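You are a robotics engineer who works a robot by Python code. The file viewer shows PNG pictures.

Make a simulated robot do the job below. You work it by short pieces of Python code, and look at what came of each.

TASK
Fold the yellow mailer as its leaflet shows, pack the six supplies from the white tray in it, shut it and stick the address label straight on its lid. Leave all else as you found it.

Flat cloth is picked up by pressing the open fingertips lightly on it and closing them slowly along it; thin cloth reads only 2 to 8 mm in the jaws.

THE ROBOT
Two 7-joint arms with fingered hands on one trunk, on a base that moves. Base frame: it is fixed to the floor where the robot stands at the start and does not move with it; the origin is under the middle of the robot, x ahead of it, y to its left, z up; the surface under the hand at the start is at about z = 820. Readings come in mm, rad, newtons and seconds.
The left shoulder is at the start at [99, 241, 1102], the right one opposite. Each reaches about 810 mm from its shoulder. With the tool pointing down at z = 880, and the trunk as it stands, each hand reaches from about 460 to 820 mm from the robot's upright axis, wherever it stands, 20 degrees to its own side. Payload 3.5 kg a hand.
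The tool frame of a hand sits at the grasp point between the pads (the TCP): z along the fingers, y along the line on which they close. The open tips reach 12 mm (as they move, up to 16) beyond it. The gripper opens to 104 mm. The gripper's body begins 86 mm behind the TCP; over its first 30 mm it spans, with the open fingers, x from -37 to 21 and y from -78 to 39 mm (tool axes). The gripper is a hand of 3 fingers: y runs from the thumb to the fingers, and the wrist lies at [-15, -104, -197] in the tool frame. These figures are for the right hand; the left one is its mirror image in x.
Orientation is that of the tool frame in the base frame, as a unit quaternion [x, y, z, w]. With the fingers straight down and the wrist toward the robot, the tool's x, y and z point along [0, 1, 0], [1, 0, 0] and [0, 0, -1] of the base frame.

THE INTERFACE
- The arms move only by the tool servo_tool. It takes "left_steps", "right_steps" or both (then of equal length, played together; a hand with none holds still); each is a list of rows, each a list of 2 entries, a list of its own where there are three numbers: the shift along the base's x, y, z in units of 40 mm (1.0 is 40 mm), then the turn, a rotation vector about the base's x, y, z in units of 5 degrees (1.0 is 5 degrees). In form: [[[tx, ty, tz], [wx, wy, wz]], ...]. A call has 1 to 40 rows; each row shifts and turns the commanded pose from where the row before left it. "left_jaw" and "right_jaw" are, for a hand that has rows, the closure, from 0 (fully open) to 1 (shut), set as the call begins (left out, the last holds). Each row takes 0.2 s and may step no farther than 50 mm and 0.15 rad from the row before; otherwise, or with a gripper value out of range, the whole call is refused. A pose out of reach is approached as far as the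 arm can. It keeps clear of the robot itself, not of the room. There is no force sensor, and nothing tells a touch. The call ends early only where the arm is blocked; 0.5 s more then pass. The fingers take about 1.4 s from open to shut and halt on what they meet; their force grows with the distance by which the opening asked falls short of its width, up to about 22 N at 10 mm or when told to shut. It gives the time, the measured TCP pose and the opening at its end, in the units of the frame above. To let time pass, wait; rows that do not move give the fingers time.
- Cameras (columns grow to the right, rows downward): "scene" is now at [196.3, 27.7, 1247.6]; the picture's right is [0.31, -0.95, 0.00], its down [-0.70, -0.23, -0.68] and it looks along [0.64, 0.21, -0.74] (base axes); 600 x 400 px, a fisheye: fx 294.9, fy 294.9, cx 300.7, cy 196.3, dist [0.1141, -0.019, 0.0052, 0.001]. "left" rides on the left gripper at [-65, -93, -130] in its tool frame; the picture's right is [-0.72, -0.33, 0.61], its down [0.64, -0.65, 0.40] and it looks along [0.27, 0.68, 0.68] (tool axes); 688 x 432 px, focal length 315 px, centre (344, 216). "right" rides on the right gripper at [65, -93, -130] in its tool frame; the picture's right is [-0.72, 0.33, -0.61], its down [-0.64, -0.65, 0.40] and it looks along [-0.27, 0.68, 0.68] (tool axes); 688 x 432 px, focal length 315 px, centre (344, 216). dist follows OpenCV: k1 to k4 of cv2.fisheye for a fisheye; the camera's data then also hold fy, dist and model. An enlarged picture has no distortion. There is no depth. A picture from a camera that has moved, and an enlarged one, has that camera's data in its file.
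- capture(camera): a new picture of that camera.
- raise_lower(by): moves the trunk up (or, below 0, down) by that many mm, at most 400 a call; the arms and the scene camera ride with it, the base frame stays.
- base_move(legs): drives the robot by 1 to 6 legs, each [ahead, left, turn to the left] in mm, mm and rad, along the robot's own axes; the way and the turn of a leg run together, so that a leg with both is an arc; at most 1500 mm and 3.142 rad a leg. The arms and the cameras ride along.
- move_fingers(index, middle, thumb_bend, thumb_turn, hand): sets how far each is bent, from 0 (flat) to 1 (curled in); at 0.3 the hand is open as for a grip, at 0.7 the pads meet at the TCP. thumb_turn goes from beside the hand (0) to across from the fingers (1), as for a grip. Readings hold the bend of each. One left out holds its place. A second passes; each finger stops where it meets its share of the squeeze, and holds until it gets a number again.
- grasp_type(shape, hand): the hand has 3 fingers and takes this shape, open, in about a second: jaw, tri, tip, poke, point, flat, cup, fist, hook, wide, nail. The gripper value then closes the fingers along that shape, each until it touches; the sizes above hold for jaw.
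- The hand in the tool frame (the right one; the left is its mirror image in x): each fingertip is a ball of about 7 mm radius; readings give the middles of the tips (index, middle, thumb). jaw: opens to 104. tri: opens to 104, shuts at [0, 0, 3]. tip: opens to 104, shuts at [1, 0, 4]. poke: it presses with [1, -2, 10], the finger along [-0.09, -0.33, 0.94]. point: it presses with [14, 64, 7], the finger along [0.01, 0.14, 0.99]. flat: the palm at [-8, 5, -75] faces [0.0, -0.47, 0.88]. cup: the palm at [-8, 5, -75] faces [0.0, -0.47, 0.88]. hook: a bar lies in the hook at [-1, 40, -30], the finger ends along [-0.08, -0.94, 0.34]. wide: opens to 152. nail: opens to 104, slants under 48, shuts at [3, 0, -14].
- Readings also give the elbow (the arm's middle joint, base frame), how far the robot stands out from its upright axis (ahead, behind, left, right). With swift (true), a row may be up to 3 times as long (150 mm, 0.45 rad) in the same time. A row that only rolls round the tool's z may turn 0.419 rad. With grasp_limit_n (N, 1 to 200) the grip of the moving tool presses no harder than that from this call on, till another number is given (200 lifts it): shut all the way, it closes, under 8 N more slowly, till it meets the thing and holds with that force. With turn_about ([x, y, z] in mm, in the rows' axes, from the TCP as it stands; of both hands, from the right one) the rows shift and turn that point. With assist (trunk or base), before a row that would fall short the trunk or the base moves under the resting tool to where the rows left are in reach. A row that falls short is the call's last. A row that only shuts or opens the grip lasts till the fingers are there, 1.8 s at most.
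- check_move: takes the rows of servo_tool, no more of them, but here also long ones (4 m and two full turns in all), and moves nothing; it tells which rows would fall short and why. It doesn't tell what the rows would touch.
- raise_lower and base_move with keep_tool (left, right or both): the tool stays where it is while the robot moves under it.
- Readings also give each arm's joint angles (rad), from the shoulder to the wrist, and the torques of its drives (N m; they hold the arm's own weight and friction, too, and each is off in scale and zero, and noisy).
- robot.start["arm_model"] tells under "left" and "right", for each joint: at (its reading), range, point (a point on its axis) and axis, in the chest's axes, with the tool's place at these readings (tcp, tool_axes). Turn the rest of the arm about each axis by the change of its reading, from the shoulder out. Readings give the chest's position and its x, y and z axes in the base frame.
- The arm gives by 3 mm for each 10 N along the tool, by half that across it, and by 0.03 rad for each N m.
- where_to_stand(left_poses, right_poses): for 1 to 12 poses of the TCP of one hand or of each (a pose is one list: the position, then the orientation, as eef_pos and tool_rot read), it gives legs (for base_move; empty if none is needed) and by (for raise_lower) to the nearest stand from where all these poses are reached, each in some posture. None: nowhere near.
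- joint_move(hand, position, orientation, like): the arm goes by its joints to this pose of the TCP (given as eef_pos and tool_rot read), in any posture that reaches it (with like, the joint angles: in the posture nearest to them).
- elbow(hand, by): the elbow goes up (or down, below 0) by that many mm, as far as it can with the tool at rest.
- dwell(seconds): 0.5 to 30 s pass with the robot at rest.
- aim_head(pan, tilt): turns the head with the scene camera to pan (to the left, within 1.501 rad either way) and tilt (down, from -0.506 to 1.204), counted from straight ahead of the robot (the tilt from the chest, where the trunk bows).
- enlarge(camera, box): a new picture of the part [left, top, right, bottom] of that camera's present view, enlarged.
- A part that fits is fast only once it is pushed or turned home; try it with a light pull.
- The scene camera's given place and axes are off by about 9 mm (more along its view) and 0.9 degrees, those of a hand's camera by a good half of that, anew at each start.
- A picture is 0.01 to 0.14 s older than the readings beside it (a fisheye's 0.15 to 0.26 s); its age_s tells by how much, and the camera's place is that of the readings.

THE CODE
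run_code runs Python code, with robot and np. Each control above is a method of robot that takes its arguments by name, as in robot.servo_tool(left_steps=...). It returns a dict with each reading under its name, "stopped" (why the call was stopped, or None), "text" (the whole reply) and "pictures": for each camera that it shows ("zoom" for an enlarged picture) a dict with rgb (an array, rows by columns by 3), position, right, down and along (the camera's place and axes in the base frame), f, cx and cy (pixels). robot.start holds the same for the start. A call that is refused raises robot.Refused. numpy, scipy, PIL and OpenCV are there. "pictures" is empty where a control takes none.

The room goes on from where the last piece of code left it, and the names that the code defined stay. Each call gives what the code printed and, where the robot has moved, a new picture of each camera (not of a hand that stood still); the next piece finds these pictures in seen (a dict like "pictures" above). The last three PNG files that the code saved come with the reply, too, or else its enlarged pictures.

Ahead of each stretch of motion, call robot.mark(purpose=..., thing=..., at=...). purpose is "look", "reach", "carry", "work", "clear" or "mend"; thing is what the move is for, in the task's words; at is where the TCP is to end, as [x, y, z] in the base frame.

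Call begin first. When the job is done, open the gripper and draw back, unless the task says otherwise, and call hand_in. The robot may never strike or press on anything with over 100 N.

Request:
begin()

```text
The code runs in /workdir/runs/start0.
time_s: 0.0
left_eef_pos: [436.6, 366.5, 1109.5]
left_tool_rot: [0.707, 0.708, 0.0, 0.0]
left_width: 103.9
left_shape: jaw
left_bend: [0.3, 0.3, 0.3, 0.97]
left_fingertips: [[-6.5, 58.7, 3.1], [11.9, 59.0, 4.0], [-0.9, -59.6, 2.5]]
left_joint angles: [1.443, 1.169, -0.286, 2.093, 1.422, -2.011, 0.66]
left_joint torques: [5.07, 1.83, 4.99, -0.12, -0.15, 0.51, 0.09]
left_elbow: [227.1, 512.6, 1085.1]
right_eef_pos: [482.7, -38.0, 1016.2]
right_tool_rot: [0.707, 0.707, 0.0, 0.0]
right_width: 103.8
right_shape: jaw
right_bend: [0.3, 0.3, 0.3, 0.97]
right_fingertips: [[7.0, 58.8, 2.4], [-10.6, 59.0, 4.0], [0.4, -59.1, 2.3]]
right_joint angles: [1.731, 0.304, -1.11, 2.035, 1.009, -2.011, 1.442]
right_joint torques: [12.31, 0.05, 5.44, -0.21, -0.51, 0.15, 0.05]
right_elbow: [396.1, -304.8, 1097.3]
trunk travel left (down, up): [-200.0, 554.0]
robot x, y, heading: [3.8, 1.1, -0.003]
stands out: [558.0, 240.0, 591.0, 371.0]
chest position: [79.1, 0.8, 1107.2]
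chest axes: [[0.9752, 0.0, -0.2213], [0.0, 1.0, 0.0], [0.2213, 0.0, 0.9752]]
head pan, tilt: [0.319, 0.826]
at 0 s; pictures: scene, right, left
```

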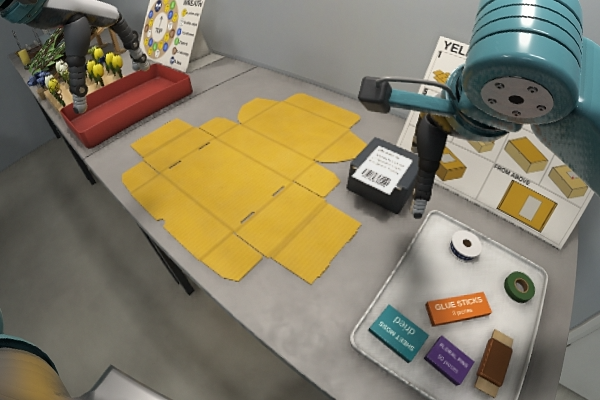

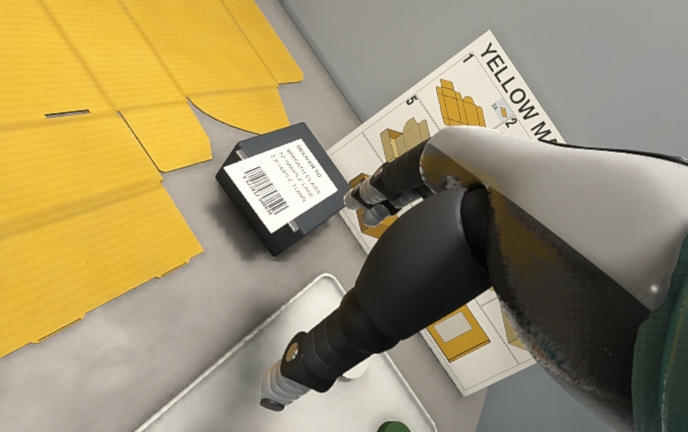

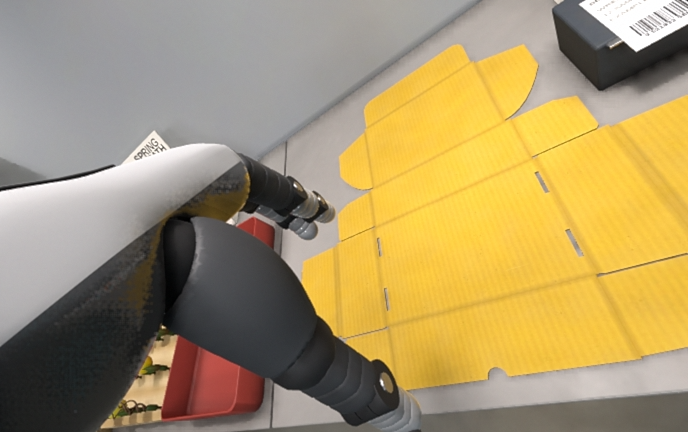

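```python
import numpy as np, cv2, pickle
from PIL import Image
print(robot.start.keys())
for k,v in robot.start['pictures'].items():
    print(k,{a:b for a,b in v.items() if a!='rgb'})
print(robot.start['arm_model'])
r=robot.enlarge(camera='scene',box=[400,20,600,260])
Image.fromarray(r['pictures']['zoom']['rgb']).save('a.png')
print({a:b for a,b in r['pictures']['zoom'].items() if a!='rgb'})
print(r['pictures']['zoom']['rgb'].shape)
r=robot.enlarge(camera='right',box=[320,20,580,220])
Image.fromarray(r['pictures']['zoom']['rgb']).save('b.png')
r=robot.enlarge(camera='scene',box=[110,70,390,300])
Image.fromarray(r['pictures']['zoom']['rgb']).save('c.png')
```

```text
dict_keys(['stopped', 'text', 'time_s', 'left_eef_pos', 'left_tool_rot', 'left_width', 'left_shape', 'left_bend', 'left_fingertips', 'left_joint angles', 'left_joint torques', 'left_elbow', 'right_eef_pos', 'right_tool_rot', 'right_width', 'right_shape', 'right_bend', 'right_fingertips', 'right_joint angles', 'right_joint torques', 'right_elbow', 'trunk travel left (down, up)', 'robot x, y, heading', 'stands out', 'chest position', 'chest axes', 'head pan, tilt', 'pictures', 'arm_model'])
scene {'position': array([ 196.3,   27.7, 1247.6]), 'right': array([ 0.3137, -0.9495,  0.    ]), 'down': array([-0.6981, -0.2307, -0.6778]), 'along': array([ 0.6436,  0.2127, -0.7352]), 'f': 294.9, 'cx': 300.7, 'cy': 196.3, 'fy': 294.9, 'dist': array([ 0.1141, -0.019 ,  0.0052,  0.001 ]), 'model': 'fisheye', 'age_s': 0.204}
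right {'position': array([ 389.3,   25.8, 1146.3]), 'right': array([ 0.3255, -0.7189,  0.6141]), 'down': array([-0.6528, -0.6407, -0.4041]), 'along': array([ 0.6841, -0.2694, -0.6779]), 'f': 315.0, 'cx': 344.0, 'cy': 216.0, 'age_s': 0.038}
left {'position': array([ 342.7,  303. , 1240. ]), 'right': array([-0.3267, -0.7187, -0.6137]), 'down': array([-0.6523,  0.6413, -0.404 ]), 'along': array([ 0.684 ,  0.2683, -0.6783]), 'f': 315.0, 'cx': 344.0, 'cy': 216.0, 'age_s': 0.026}
{'left': {'at': [1.44286, 1.17007, -0.28658, 2.0923, 1.42279, -2.0101, 0.65921], 'range': [[-1.15192, 2.96706], [-0.40143, 2.56563], [-2.56563, 2.56563], [0.03491, 2.51327], [-2.86234, 2.86234], [-2.00713, 2.00713], [-3.00197, 3.00197]], 'point': [[20.0, 173.5, 0.0], [20.0, 240.5, 0.0], [55.0, 323.8, -4.5], [147.6, 515.1, 11.4], [174.9, 487.0, 96.4], [200.9, 382.1, 251.8], [242.9, 382.1, 216.3]], 'axis': [[0.0, -1.0, 0.0], [0.1275, 0.0, 0.9918], [-0.3869, -0.9208, 0.0497], [0.8399, -0.3742, -0.393], [-0.1371, 0.5544, -0.8209], [-0.3954, -0.7904, -0.4678], [-0.7637, -0.0001, 0.6456]], 'slides': [False, False, False, False, False, False, False], 'tcp': [346.4, 367.0, 82.6], 'tool_axes': [[-0.0001, 1.0, 0.0], [0.9752, 0.0001, 0.2213], [0.2213, 0.0001, -0.9752]]}, 'right': {'at': [1.73172, 0.30299, -1.10933, 2.03505, 1.00932, -2.00992, 1.44217], 'range': [[-1.15192, 2.96706], [-0.40143, 2.56563], [-2.56563, 2.56563], [0.03491, 2.51327], [-2.86234, 2.86234], [-2.00713, 2.00713], [-3.00197, 3.00197]], 'point': [[20.0, -173.5, 0.0], [20.0, -240.5, 0.0], [105.2, -267.5, 13.8], [309.7, -306.0, 60.0], [314.1, -222.6, 102.4], [266.8, -52.7, 171.1], [308.8, -52.7, 135.6]], 'axis': [[0.0, -1.0, 0.0], [0.1602, 0.0, -0.9871], [0.9421, -0.2984, 0.1529], [-0.2746, -0.425, 0.8625], [-0.2499, 0.8977, 0.3628], [0.6398, -0.1281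, 0.7578], [0.764, -0.0002, -0.6452]], 'slides': [False, False, False, False, False, False, False], 'tcp': [412.4, -37.7, 1.9], 'tool_axes': [[0.0001, 1.0, -0.0003], [0.9751, 0.0, 0.2219], [0.2219, -0.0003, -0.9751]]}}
{'position': array([ 196.3,   27.7, 1247.6]), 'right': array([ 0.3137, -0.9495,  0.    ]), 'down': array([-0.6981, -0.2307, -0.6778]), 'along': array([ 0.6436,  0.2127, -0.7352]), 'f': 502.8, 'cx': -172.8, 'cy': 453.4, 'age_s': 0.204}
(600, 600, 3)
at 0 s; pictures: a.png, b.png, c.png
```

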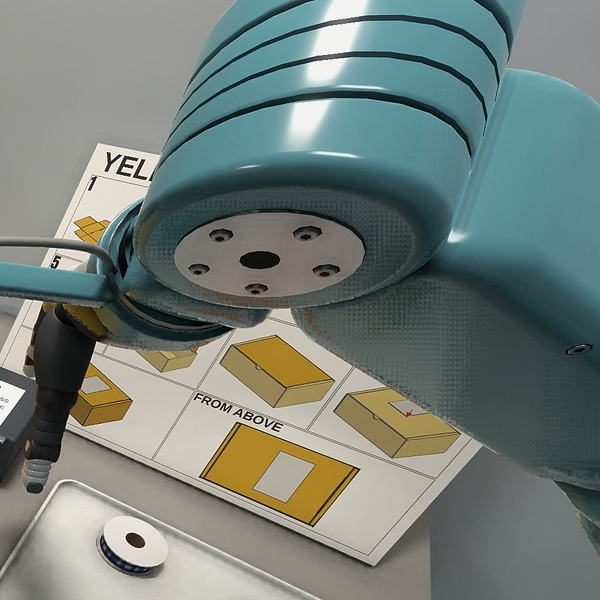

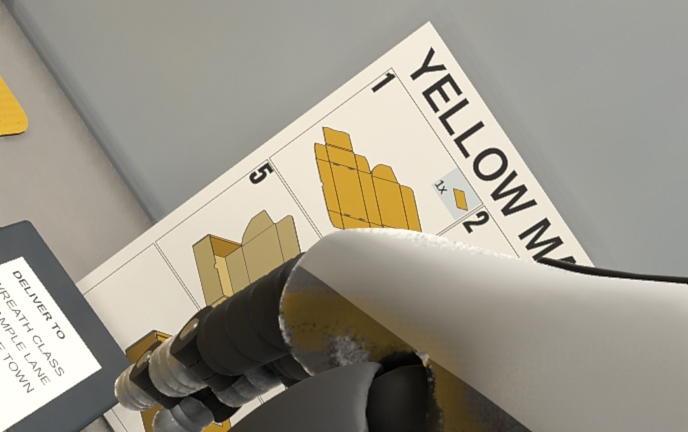

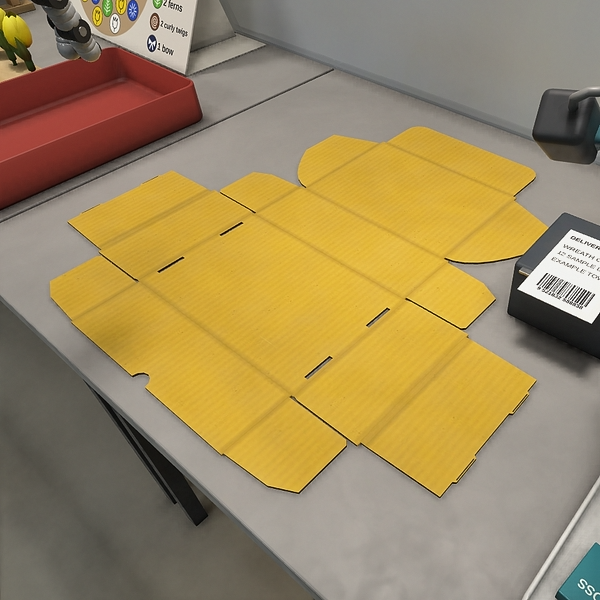

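```python
import numpy as np, cv2
from PIL import Image, ImageDraw
from scipy.spatial.transform import Rotation as Rot
np.set_printoptions(precision=1,suppress=True,linewidth=150)
def proj(c,P):
    P=np.asarray(P,float); sh=P.shape[:-1]; P=P.reshape(-1,3)-c['position']
    x=P@c['right']; y=P@c['down']; z=P@c['along']
    if c.get('model')=='fisheye':
        r=np.hypot(x,y); th=np.arctan2(r,z); k=c['dist']
        td=th*(1+k[0]*th**2+k[1]*th**4+k[2]*th**6+k[3]*th**8)
        s=td/np.maximum(r,1e-9)
        u=c['f']*x*s+c['cx']; v=c['fy']*y*s+c['cy']
    else:
        z=np.where(z>1e-6,z,np.nan)
        u=c['f']*x/z+c['cx']; v=c['f']*y/z+c['cy']
    return np.stack([u,v],-1).reshape(sh+(2,))
def ray(c,u,v):
    if c.get('model')=='fisheye':
        a=(u-c['cx'])/c['f']; b=(v-c['cy'])/c['fy']; td=np.hypot(a,b); k=c['dist']; th=td
        for _ in range(30):
            th=td/(1+k[0]*th**2+k[1]*th**4+k[2]*th**6+k[3]*th**8)
        d=np.array([np.sin(th)*a/max(td,1e-9),np.sin(th)*b/max(td,1e-9),np.cos(th)])
    else:
        d=np.array([(u-c['cx'])/c['f'],(v-c['cy'])/c['f'],1.])
    d=d[0]*c['right']+d[1]*c['down']+d[2]*c['along']
    return d/np.linalg.norm(d)
def hit(c,u,v,z):
    d=ray(c,u,v); return c['position']+d*(z-c['position'][2])/d[2]
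def tri(obs):
    A=np.zeros((3,3));b=np.zeros(3)
    for c,u,v in obs:
        d=ray(c,u,v);M=np.eye(3)-np.outer(d,d);A+=M;b+=M@c['position']
    p=np.linalg.solve(A,b)
    return p,[float(np.linalg.norm(np.cross(p-c['position'],ray(c,u,v)))) for c,u,v in obs]
def top(c,z,x0,x1,y0,y1,s=2,grid=50):
    # up = +x , left=+y
    xs=x1-np.arange(int((x1-x0)*s))/s; ys=y1-np.arange(int((y1-y0)*s))/s
    X,Y=np.meshgrid(xs,ys,indexing='ij')
    uv=proj(c,np.stack([X,Y,np.full_like(X,z)],-1)).astype(np.float32)
    uv=np.nan_to_num(uv,nan=-10)
    im=cv2.remap(np.ascontiguousarray(c['rgb']),uv[...,0],uv[...,1],cv2.INTER_CUBIC)
    if grid:
        for x in np.arange(np.ceil(x0/grid)*grid,x1,grid):
            r=int((x1-x)*s); cv2.line(im,(0,r),(12,r),(0,0,255),1); cv2.putText(im,str(int(x)),(14,r+4),0,0.4,(0,0,255),1)
            for y in np.arange(np.ceil(y0/grid)*grid,y1,grid):
                cv2.drawMarker(im,(int((y1-y)*s),r),(0,0,255),cv2.MARKER_CROSS,5,1)
        for y in np.arange(np.ceil(y0/grid)*grid,y1,grid):
            q=int((y1-y)*s); cv2.putText(im,str(int(y)),(q-12,12),0,0.4,(0,0,255),1)
    return im
def save(im,n): Image.fromarray(im).save(n)
def zoom(cam,box,n=None):
    z=robot.enlarge(camera=cam,box=[int(b) for b in box])['pictures']['zoom']
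    if n: save(z['rgb'],n)
    return z
S0=robot.start['pictures']
zs=zoom('scene',[110,70,390,300])
save(top(zs,821,300,850,-50,650,1.6),'a.png')
zl=zoom('left',[290,20,688,400])
save(top(zl,821,300,850,-50,650,1.6),'b.png')
save(top(S0['scene'],821,200,900,-450,750,1),'c.png')
```

```text
at 0 s; pictures: a.png, b.png, c.png
```

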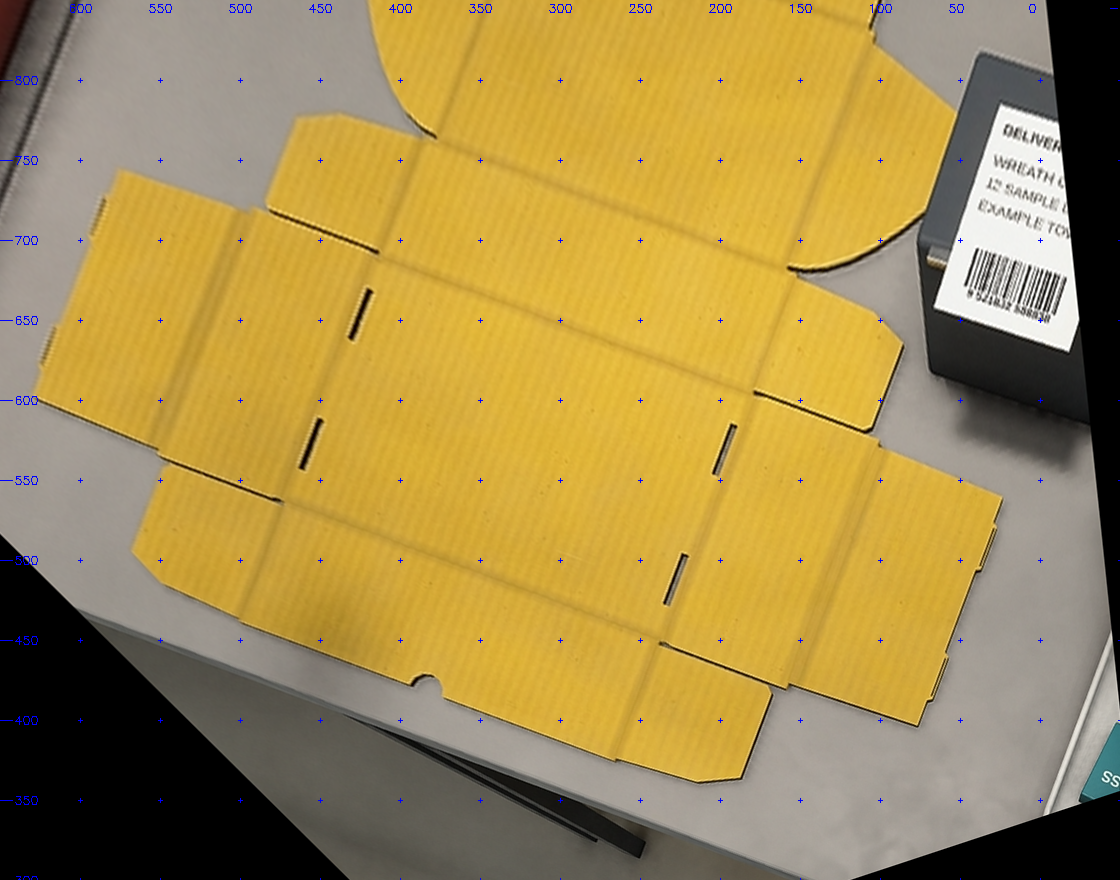

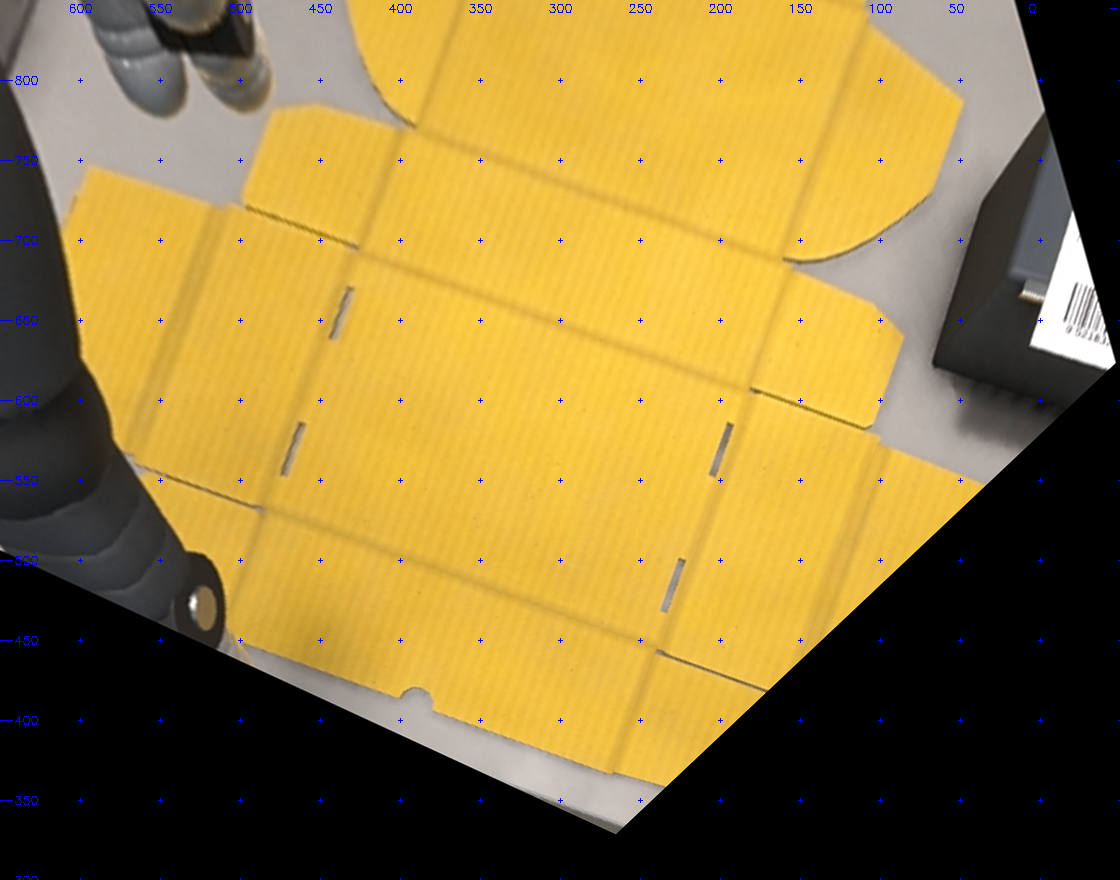

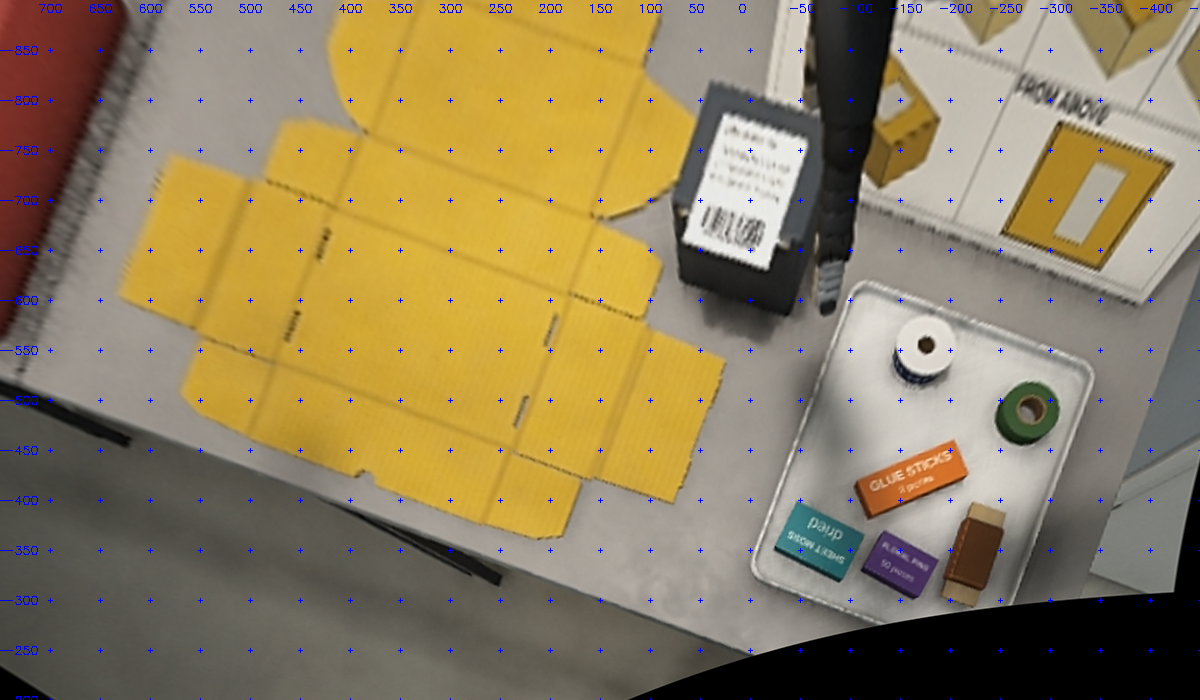

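```python
z1=zoom('scene',[250,180,370,300],'a.png')
z2=zoom('right',[120,60,380,280],'b.png')
z3=zoom('right',[0,200,230,380],'c.png')
```

```text
at 0 s; pictures: a.png, b.png, c.png
```

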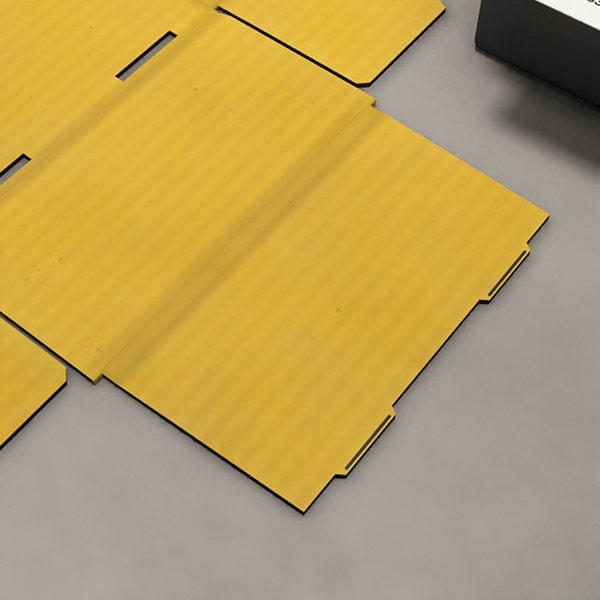

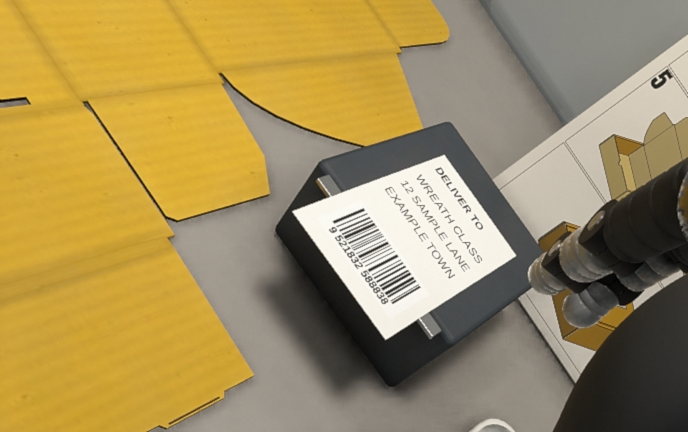

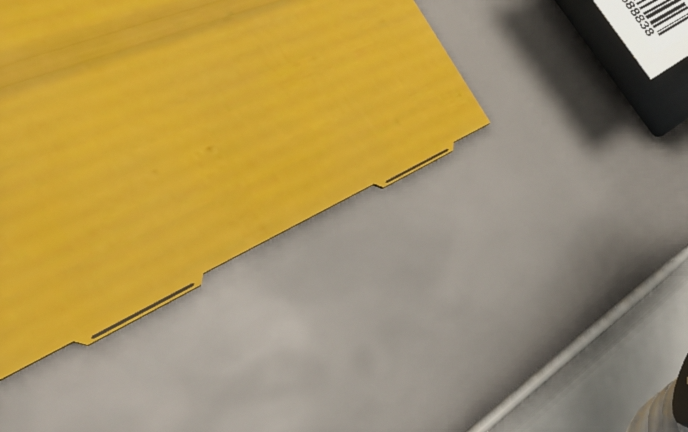

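```python
def toppx(x1,y1,s,u,v,z=821): return np.array([x1-v/s,y1-u/s,z])
# slot centres picked in the rectified pictures (scene, left)
ps=[(361,314),(311,444),(724,449),(676,579)]
pl=[(341,313),(293,449),(721,450),(673,586)]
for a,b in zip(ps,pl):
    ua=proj(zs,toppx(850,650,1.6,*a)); ub=proj(zl,toppx(850,650,1.6,*b))
    print(tri([(zs,*ua),(zl,*ub)]))
zr=zoom('right',[0,0,300,300])
save(top(zr,821,300,850,-50,650,1.6),'a.png')
save(top(S0['scene'],821,300,1100,-100,750,1),'b.png')
```

```text
(array([671.4, 442.3, 801.8]), [2.3876056953983507, 2.3876056953985905])
(array([581.2, 471.2, 806.4]), [3.9433118476329923, 3.943311847632969])
(array([570.6, 198.5, 818.8]), [0.6087153963007127, 0.6087153963005538])
(array([485.9, 228.2, 820.8]), [2.222068971698986, 2.222068971698991])
at 0 s; pictures: a.png, b.png
```

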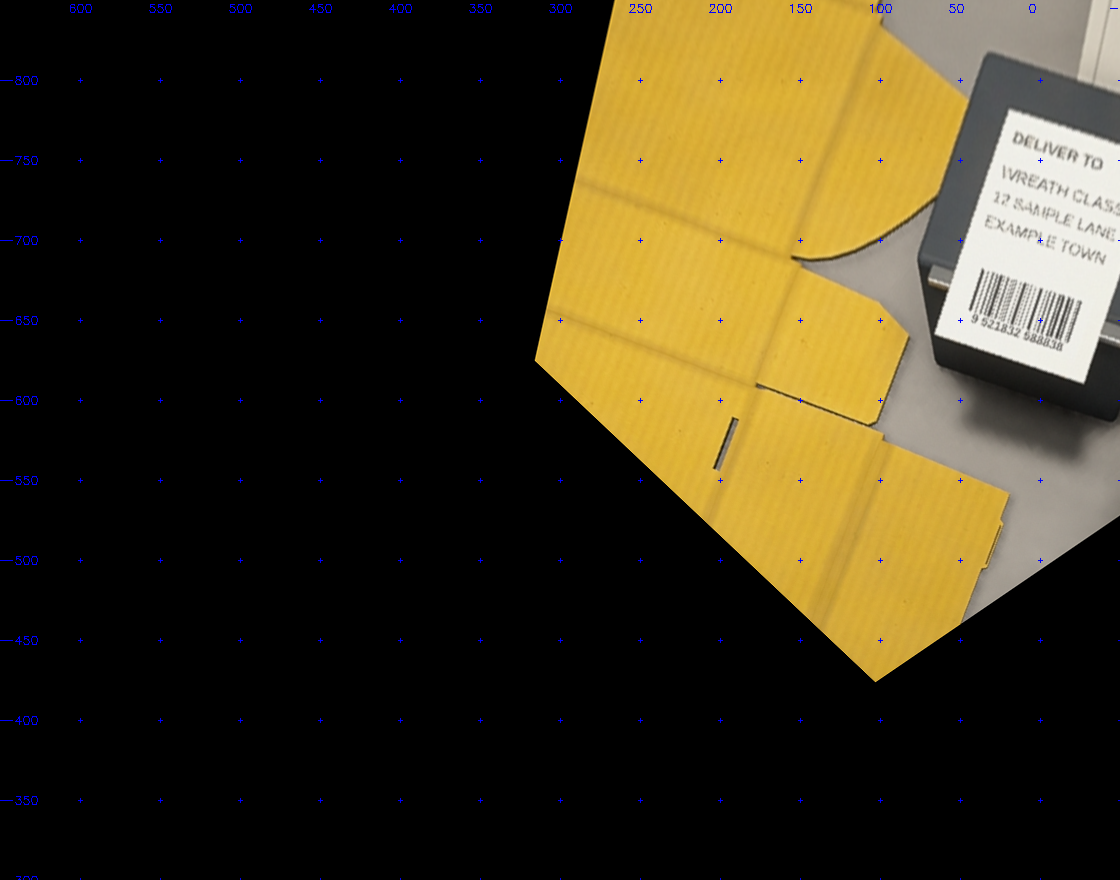

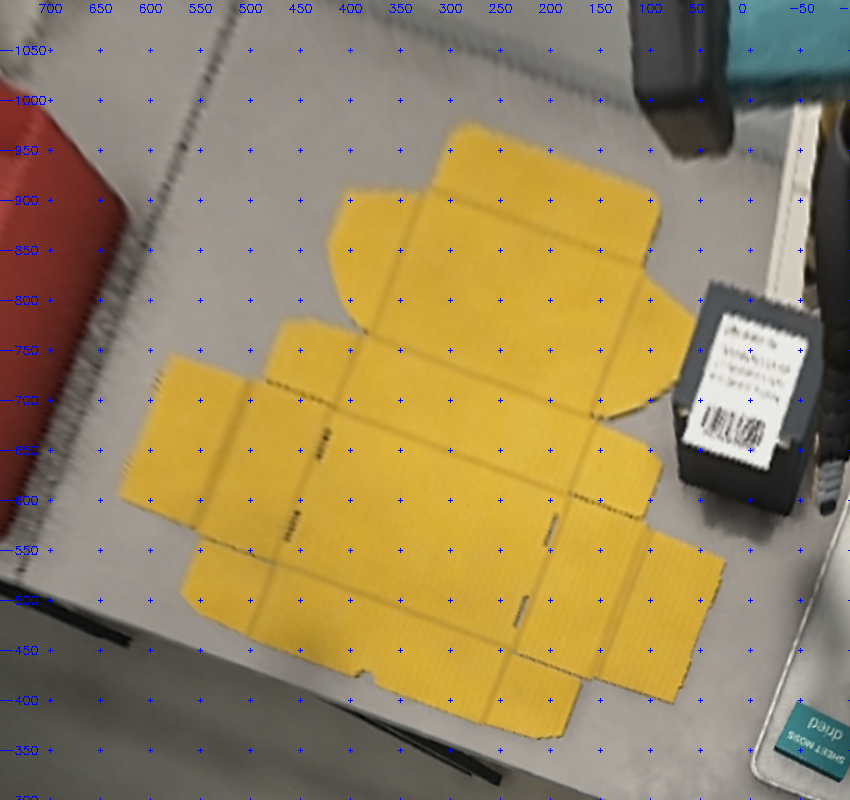

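```python
robot.mark(purpose='reach',thing='yellow mailer',at=[505,314,1016])
r=robot.base_move(legs=[[-30,517,-0.342]])
print(r['text'])
robot.mark(purpose='look',thing='leaflet',at=[505,314,1016])
r=robot.aim_head(pan=-0.35,tilt=0.5)
print(r['head pan, tilt'])
```

```text
time_s: 3.3
left_eef_pos: [589.6, 713.1, 1109.9]
left_tool_rot: [0.816, 0.578, 0.0, 0.0]
left_width: 103.9
left_shape: jaw
left_bend: [0.3, 0.3, 0.3, 0.97]
left_fingertips: [[-6.5, 58.7, 3.1], [11.9, 59.0, 4.0], [-0.9, -59.6, 2.5]]
left_joint angles: [1.443, 1.169, -0.286, 2.093, 1.422, -2.011, 0.66]
left_joint torques: [5.25, 1.83, 5.09, -0.13, -0.14, 0.55, 0.07]
left_elbow: [440.4, 921.9, 1083.8]
right_eef_pos: [499.4, 315.2, 1017.1]
right_tool_rot: [0.815, 0.579, 0.0, 0.0]
right_width: 103.8
right_shape: jaw
right_bend: [0.3, 0.3, 0.3, 0.97]
right_fingertips: [[7.0, 58.8, 2.4], [-10.6, 59.0, 4.0], [0.4, -59.1, 2.3]]
right_joint angles: [1.731, 0.304, -1.11, 2.035, 1.009, -2.011, 1.442]
right_joint torques: [12.49, 0.41, 5.62, -0.13, -0.52, 0.15, 0.05]
right_elbow: [327.9, 92.2, 1094.5]
trunk travel left (down, up): [-200.0, 554.0]
robot x, y, heading: [56.0, 511.5, -0.337]
stands out: [558.0, 240.0, 591.0, 371.0]
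chest position: [130.3, 484.8, 1105.1]
chest axes: [[0.9203, -0.3226, -0.2213], [0.3308, 0.9437, -0.0003], [0.2089, -0.073, 0.9752]]
head pan, tilt: [0.319, 0.826]
[-0.349, 0.499]
at 5 s; pictures: scene, right, left
```

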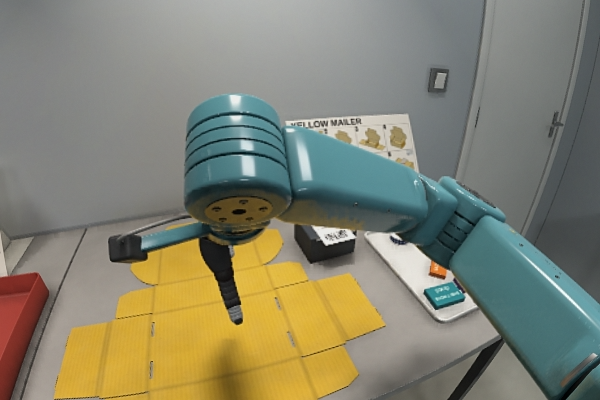

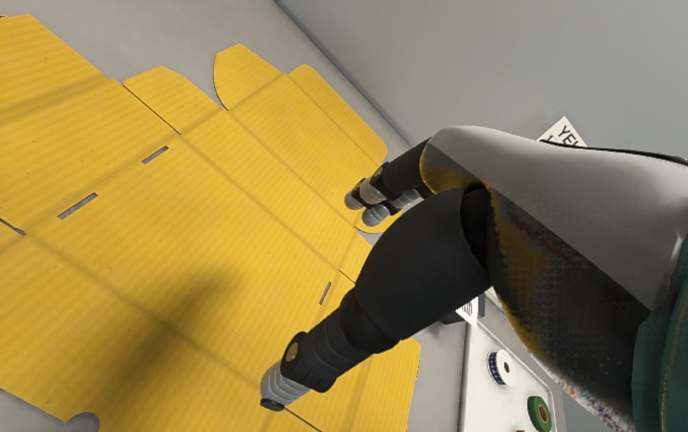

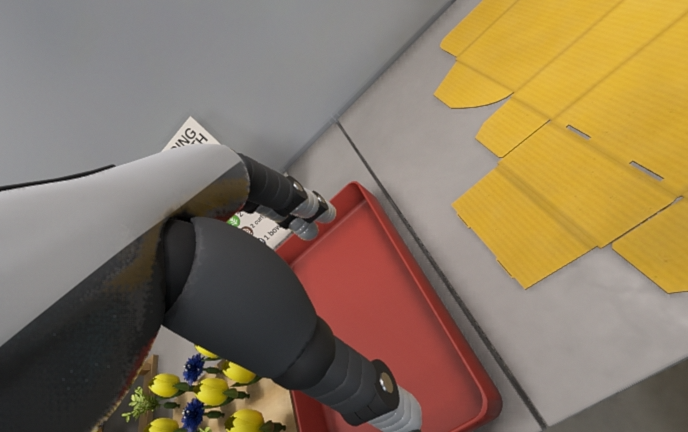

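```python
V={}
V['s0']=zs;V['l0']=zl;V['r0']=zr
V['S1']=seen['scene'];V['R1']=seen['right'];V['L1']=seen['left']
V['r1']=zoom('right',[0,0,430,432]);V['l1']=zoom('left',[400,0,688,320])
V['s1']=zoom('scene',[40,200,400,400])
z=zoom('scene',[280,105,420,185],'a.png')
z=zoom('scene',[320,110,420,175],'b.png')
```

```text
at 5 s; pictures: a.png, b.png
```

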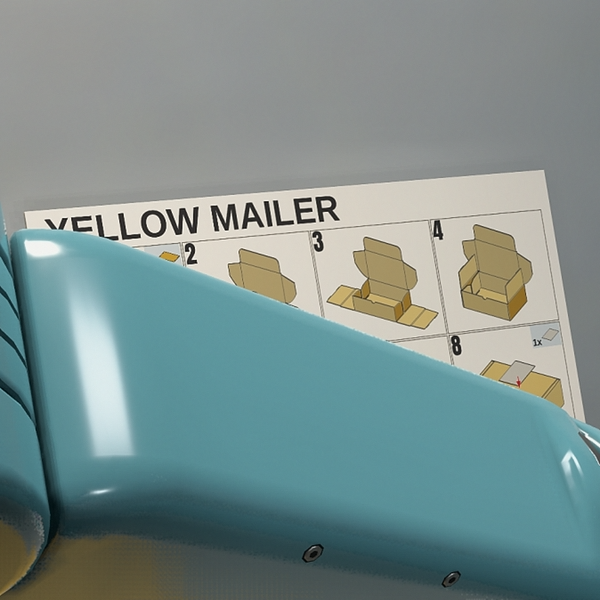

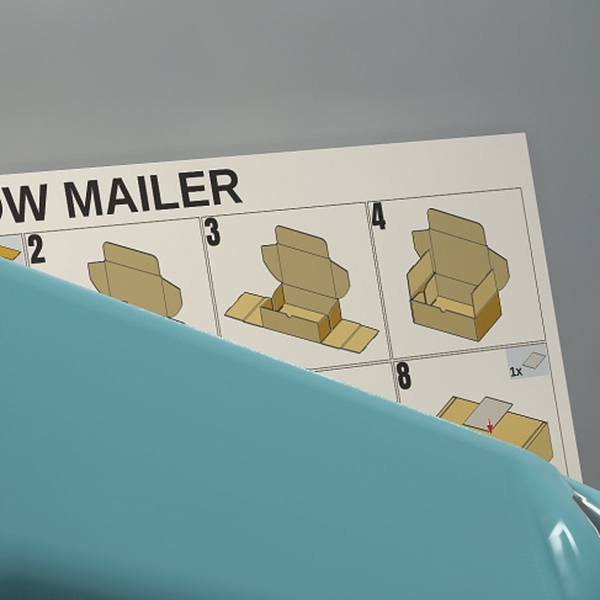

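```python
save(top(V['r1'],821,300,1000,50,700,1.5),'a.png')
save(top(V['l1'],821,300,1000,50,700,1.5),'b.png')
save(top(V['s1'],821,300,1000,50,700,1.5),'c.png')
print(r['text'])
```

```text
time_s: 4.7
left_eef_pos: [589.7, 713.2, 1110.0]
left_tool_rot: [0.816, 0.578, 0.0, 0.0]
left_width: 103.9
left_shape: jaw
left_bend: [0.3, 0.3, 0.3, 0.97]
left_fingertips: [[-6.5, 58.7, 3.1], [11.9, 59.0, 4.0], [-0.9, -59.6, 2.5]]
left_joint angles: [1.443, 1.169, -0.286, 2.093, 1.422, -2.011, 0.66]
left_joint torques: [5.07, 1.96, 4.86, -0.3, -0.13, 0.55, 0.09]
left_elbow: [440.8, 922.9, 1083.9]
right_eef_pos: [499.5, 315.2, 1017.1]
right_tool_rot: [0.815, 0.579, 0.0, 0.0]
right_width: 103.8
right_shape: jaw
right_bend: [0.3, 0.3, 0.3, 0.97]
right_fingertips: [[7.0, 58.8, 2.4], [-10.6, 59.0, 4.0], [0.4, -59.1, 2.3]]
right_joint angles: [1.731, 0.304, -1.11, 2.035, 1.009, -2.011, 1.442]
right_joint torques: [12.62, 0.15, 5.57, -0.2, -0.48, 0.14, 0.04]
right_elbow: [327.9, 92.2, 1094.5]
trunk travel left (down, up): [-200.0, 554.0]
robot x, y, heading: [56.1, 511.9, -0.337]
stands out: [558.0, 240.0, 591.0, 371.0]
chest position: [130.3, 484.9, 1105.1]
chest axes: [[0.9203, -0.3227, -0.2213], [0.3309, 0.9437, 0.0], [0.2089, -0.0732, 0.9752]]
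head pan, tilt: [-0.349, 0.499]
at 5 s; pictures: a.png, b.png, c.png
```

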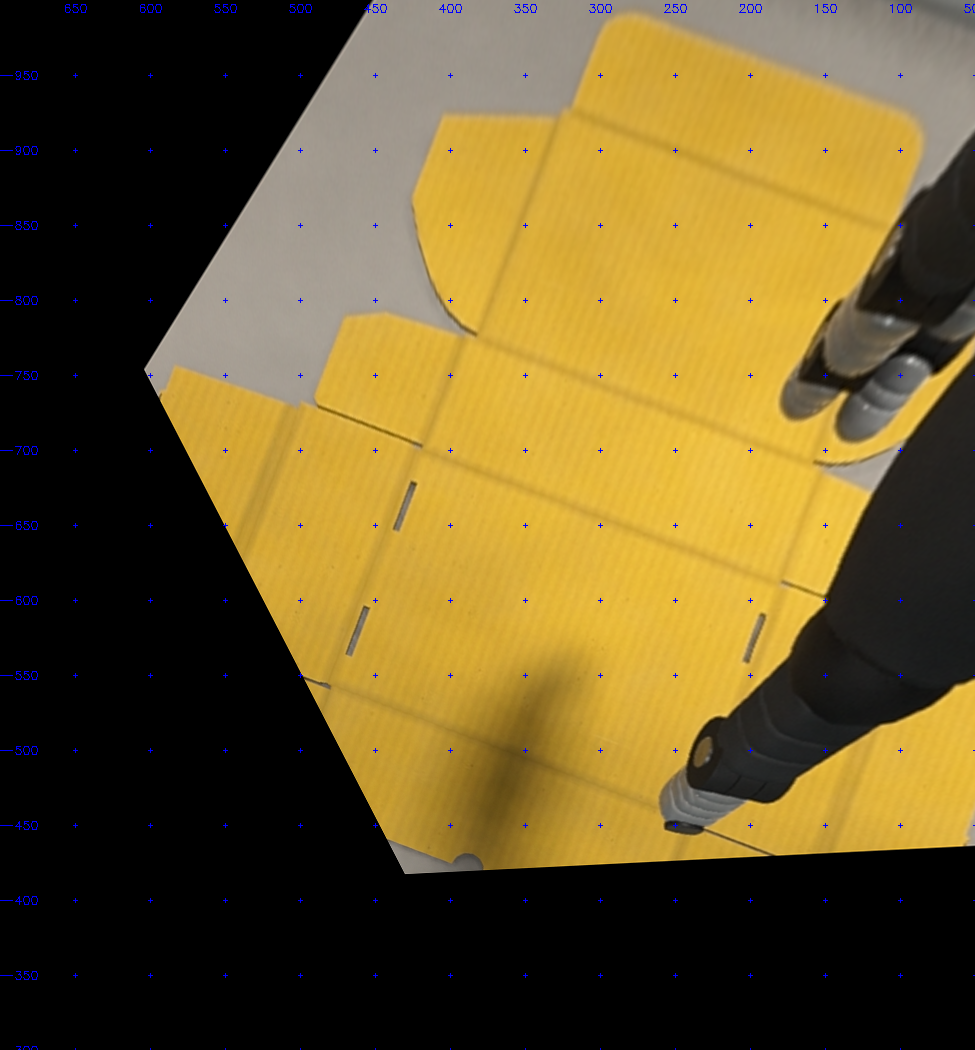

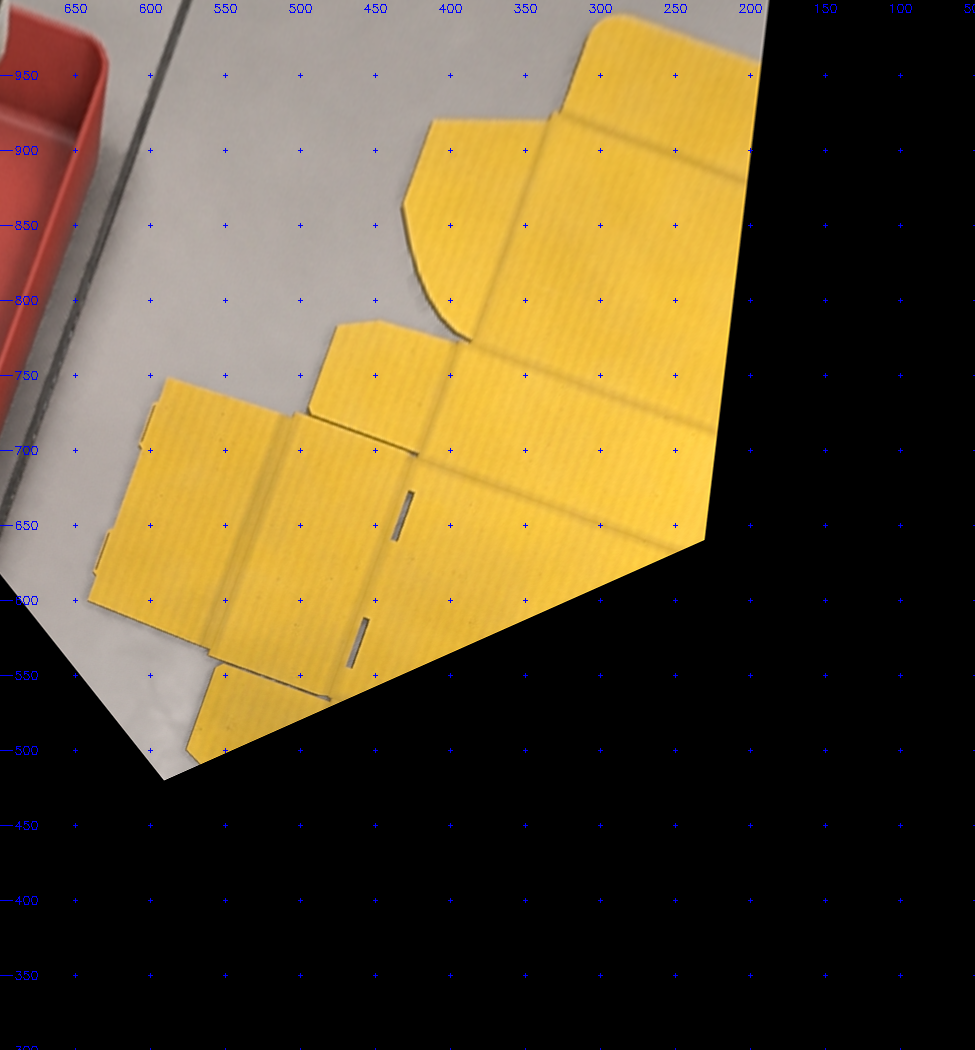

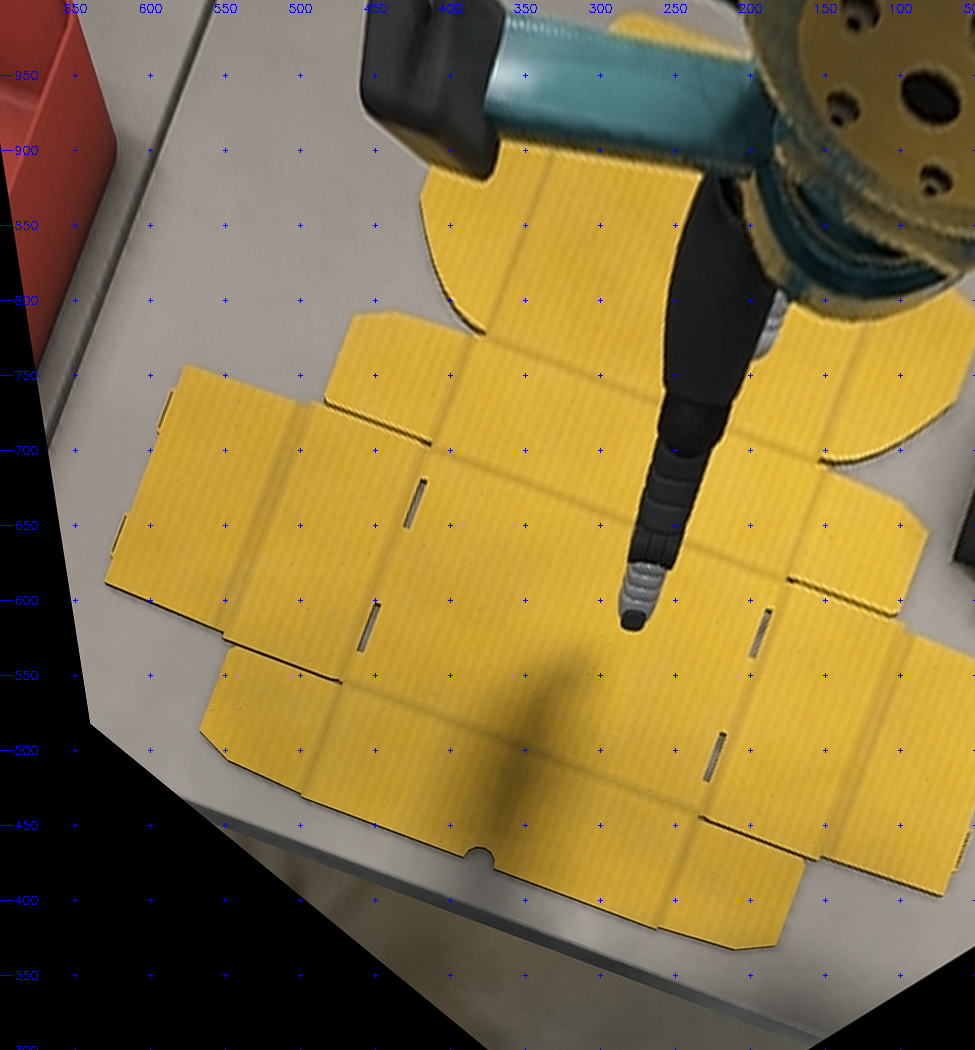

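```python
from scipy.optimize import least_squares
def yel(rgb):
    a=rgb.astype(np.float32); return np.clip((a[...,0]-a[...,2])/110.,0,1)
def patch(c,p,h,s=4,z=821):
    xs=p[0]+h-np.arange(int(2*h*s)+1)/s; ys=p[1]+h-np.arange(int(2*h*s)+1)/s
    X,Y=np.meshgrid(xs,ys,indexing='ij')
    uv=np.nan_to_num(proj(c,np.stack([X,Y,np.full_like(X,z)],-1)),nan=-99).astype(np.float32)-0.5
    H,W=c['rgb'].shape[:2]
    return cv2.remap(yel(c['rgb']),uv[...,0],uv[...,1],cv2.INTER_LINEAR,borderMode=cv2.BORDER_CONSTANT,borderValue=-3.),uv
F=[('s1',415,504),('s1',369,627),('s1',761,633),('s1',716,757),('s1',185,366),('s1',105,583),('s1',354,316),('s1',200,731),('s1',480,850),('s1',778,945),('s1',942,894),('s1',927,532),('s1',325,401),('r1',443,116),('r1',625,15),('r1',920,130),('s1',484,333),('s1',820,462)]
obs=[];P0=[]
for i,(k,u,v) in enumerate(F):
    p=np.array([1000-v/1.5,700-u/1.5]);P0.append(p)
    T,_=patch(V[k],p,20 if i<4 else 14)
    if T.min()<-0.1: print('edge',i); T=np.maximum(T,0)
    hT=(T.shape[0]-1)/8
    line=[]
    for kk in ['s0','l0','r0','s1','r1','l1']:
        I,_=patch(V[kk],p,hT+18)
        m=cv2.matchTemplate(I,T,cv2.TM_CCOEFF_NORMED); _,mx,_,loc=cv2.minMaxLoc(m)
        sub=I[loc[1]:loc[1]+T.shape[0],loc[0]:loc[0]+T.shape[1]]
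        if mx>(0.72 if i<4 else 0.9) and sub.min()>-0.1 and 0<min(loc) and max(loc)<m.shape[0]-1:
            q=np.array([p[0]+18-loc[1]/4,p[1]+18-loc[0]/4,821]); obs.append((kk,i,proj(V[kk],q))); line.append((kk,round(mx,2),(q[:2]-p).round(1).tolist()))
    print(i,line)
```

```text
0 [('s0', 0.98, [-10.2, 0.8]), ('l0', 0.99, [-11.0, 13.2]), ('s1', 1.0, [0.0, 0.0]), ('r1', 0.99, [-1.0, 6.5]), ('l1', 0.98, [-8.0, 9.2])]
1 [('s0', 0.99, [-8.8, 0.8]), ('l0', 0.99, [-12.8, 12.8]), ('s1', 1.0, [0.0, 0.0]), ('r1', 0.99, [-1.8, 7.2]), ('l1', 0.99, [-10.0, 8.5])]
2 [('s0', 0.99, [-8.2, 3.5]), ('l0', 0.99, [-9.0, 6.5]), ('r0', 0.98, [-4.5, 3.0]), ('s1', 1.0, [0.0, 0.0]), ('r1', 0.94, [-1.5, 3.2])]
3 [('s0', 0.99, [-7.0, 3.5]), ('l0', 0.99, [-11.0, 6.0]), ('s1', 1.0, [-0.0, 0.0])]
4 [('s0', 1.0, [-12.5, -1.8]), ('s1', 1.0, [0.0, 0.0]), ('l1', 1.0, [-8.5, 12.5])]
5 [('s0', 0.99, [-10.0, -1.5]), ('s1', 1.0, [0.0, 0.0]), ('l1', 1.0, [-12.2, 11.8])]
6 [('s0', 1.0, [-13.0, -0.2]), ('l0', 0.96, [-9.0, 15.5]), ('s1', 1.0, [0.0, 0.0]), ('r1', 1.0, [0.5, 6.0]), ('l1', 1.0, [-6.0, 11.5])]
7 [('s0', 0.99, [-8.0, 0.0]), ('s1', 1.0, [0.0, 0.0])]
8 [('s0', 0.98, [-7.0, 2.8]), ('l0', 0.99, [-15.5, 9.2]), ('s1', 1.0, [0.0, 0.0])]
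9 [('s0', 1.0, [-5.5, 4.0]), ('s1', 1.0, [0.0, 0.0])]
10 [('s0', 0.99, [-5.2, 4.5]), ('s1', 1.0, [0.0, 0.0])]
11 [('s0', 0.99, [-9.0, 4.2]), ('l0', 0.99, [-5.0, 4.2]), ('r0', 0.98, [-3.5, 0.8]), ('s1', 1.0, [0.0, 0.0])]
12 [('s0', 0.99, [-11.8, -0.5]), ('l0', 0.99, [-9.8, 15.8]), ('s1', 1.0, [0.0, 0.0]), ('r1', 0.99, [-0.2, 6.5]), ('l1', 0.99, [-7.2, 11.5])]
13 [('s0', 1.0, [-17.2, -4.5]), ('l0', 1.0, [-6.0, 11.5]), ('r1', 1.0, [0.0, 0.0]), ('l1', 1.0, [-4.2, 8.2])]
14 [('l0', 1.0, [-3.5, 11.2]), ('s1', 0.96, [-0.5, -5.8]), ('r1', 1.0, [0.0, 0.0]), ('l1', 0.99, [-2.2, 9.0])]
15 [('s0', 0.99, [-17.2, 4.2]), ('l0', 0.99, [-2.2, 8.5]), ('r0', 0.98, [-3.0, -0.8]), ('r1', 1.0, [0.0, 0.0])]
16 [('s0', 0.98, [-12.2, 0.5]), ('l0', 0.98, [-7.0, 14.5]), ('s1', 1.0, [0.0, 0.0]), ('r1', 0.99, [0.8, 6.2]), ('l1', 0.98, [-4.2, 12.0])]
17 [('s0', 0.97, [-9.5, 3.2]), ('l0', 0.96, [-5.5, 5.5]), ('r0', 0.96, [-2.8, 0.8]), ('s1', 1.0, [0.0, 0.0]), ('r1', 0.96, [-1.0, 0.5])]
at 5 s; pictures: none, as the robot has not moved
```

```python
CAL={'s':np.zeros(6),'l':np.zeros(6),'r':np.zeros(6)}
def fix(c,k,cal=None):
    p=(CAL if cal is None else cal)[k]
    M=np.stack([c['right'],c['down'],c['along']],1)
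    U,_,Vt=np.linalg.svd(M);M=U@Vt
    M2=M@Rot.from_rotvec(p[3:]).as_matrix()
    d=dict(c);d['position']=c['position']+M@p[:3];d['right'],d['down'],d['along']=M2.T
    return d
nF=len(F)
def res(x):
    cal={'s':x[0:6],'l':x[6:12],'r':x[12:18]};z=x[18];b=x[19:22];P=np.c_[x[22:].reshape(-1,2),np.full(nF,z)]
    C={k:fix(V[k],k[0],cal) for k in ['s0','l0','r0','s1','r1','l1']}
    o=[]
    for k,i,uv in obs:
        p=P[i].copy()
        if k[1]=='0':
            d=p[:2]-[570,330];p[:2]+=b[:2]+b[2]*np.array([-d[1],d[0]])
        o+=list((proj(C[k],p)-uv)/0.6)
    o+=list(x[0:3]/6)+list(x[3:6]/0.01)+list(x[6:9]/3.2)+list(x[9:12]/0.0055)+list(x[12:15]/3.2)+list(x[15:18]/0.0055)+[(z-822)/10]+list(b/[3,3,0.005])
    return np.array(o)
x0=np.r_[np.zeros(18),822,0,0,0,np.array(P0).ravel()]
sol=least_squares(res,x0,loss='soft_l1',x_scale='jac');x=sol.x
cov=np.linalg.inv(sol.jac.T@sol.jac)
np.set_printoptions(precision=3)
print(np.sqrt(np.mean(sol.fun[:2*len(obs)]**2))*0.6);print(x[:18].reshape(3,6),x[18:22],np.sqrt(np.diag(cov))[:24])
np.set_printoptions(precision=1)
PF=x[22:].reshape(-1,2);print(PF)
CAL={'s':x[0:6],'l':x[6:12],'r':x[12:18]};ZT=x[18]
ctr=PF[:4].mean(0);e=(PF[0]+PF[1]-PF[2]-PF[3]);ang=np.arctan2(e[1],e[0])-np.pi/2;print(ctr,ang)
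```

```text
0.5830871279682529
[[  1.05    0.748 -16.791   0.004   0.001  -0.005]
 [ -0.294   0.27    5.149   0.012   0.005   0.002]
 [  1.502   4.229  -3.647   0.005  -0.002  -0.003]] [822.365  -0.702   1.155   0.001] [1.808 2.235 1.94  0.001 0.003 0.002 2.656 2.028 2.509 0.003 0.003 0.002 2.095 2.648 2.93  0.004 0.004 0.003 4.041 1.513 2.673 0.001 2.889 2.205]
[[657.5 430. ]
 [574.2 460.8]
 [571.7 195.5]
 [488.  226. ]
 [749.2 585. ]
 [602.4 638.5]
 [784.4 471.3]
 [503.3 574.6]
 [423.7 385.8]
 [360.4 183.3]
 [395.8  71.7]
 [641.1  82.4]
 [727.1 490.9]
 [919.1 407. ]
 [988.3 284.9]
 [911.9  87.5]
 [774.6 384.4]
 [688.2 154.4]]
[572.8 328.1] -0.3513896454468244
at 5 s; pictures: none, as the robot has not moved
```

```python
WA=ang;WO=np.array([ctr[0],ctr[1],0.]);RW=Rot.from_euler('z',WA).as_matrix()
def w2b(p): return np.asarray(p,float)@RW.T+WO
def b2w(p): return (np.asarray(p,float)-WO)@RW
def camW(c,k):
    c=fix(c,k);d=dict(c);d['position']=b2w(c['position'])
    for a in('right','down','along'): d[a]=c[a]@RW
    return d
def Z(cam,box,n=None): return camW(zoom(cam,box,n),cam[0])
def C(cam): return camW(robot.capture(camera=cam)['pictures'][cam],cam[0])
save(top(camW(V['s1'],'s'),ZT,-200,440,-330,330,2,20*5),'a.png')
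save(top(camW(V['r1'],'r'),ZT,-200,440,-330,330,2,20*5),'b.png')
save(top(camW(V['l1'],'l'),ZT,-200,440,-330,330,2,20*5),'c.png')
print(b2w(np.c_[PF,np.zeros(nF)]))
print(b2w([56.1,511.9,0]))
```

```text
[[  44.4  124.8    0. ]
 [ -44.4  125.1    0. ]
 [  44.5 -124.8    0. ]
 [ -44.5 -125.1    0. ]
 [  77.1  301.9    0. ]
 [ -79.2  301.7    0. ]
 [ 149.4  207.3    0. ]
 [-150.2  207.6    0. ]
 [-159.9    2.8    0. ]
 [-149.7 -209.     0. ]
 [ -78.  -301.6    0. ]
 [ 148.6 -207.1    0. ]
 [  88.7  206.     0. ]
 [ 297.9  193.3    0. ]
 [ 404.9  102.5    0. ]
 [ 401.1 -109.2    0. ]
 [ 170.   122.4    0. ]
 [ 168.1 -123.3    0. ]]
[-548.4   -5.3    0. ]
at 5 s; pictures: a.png, b.png, c.png
```

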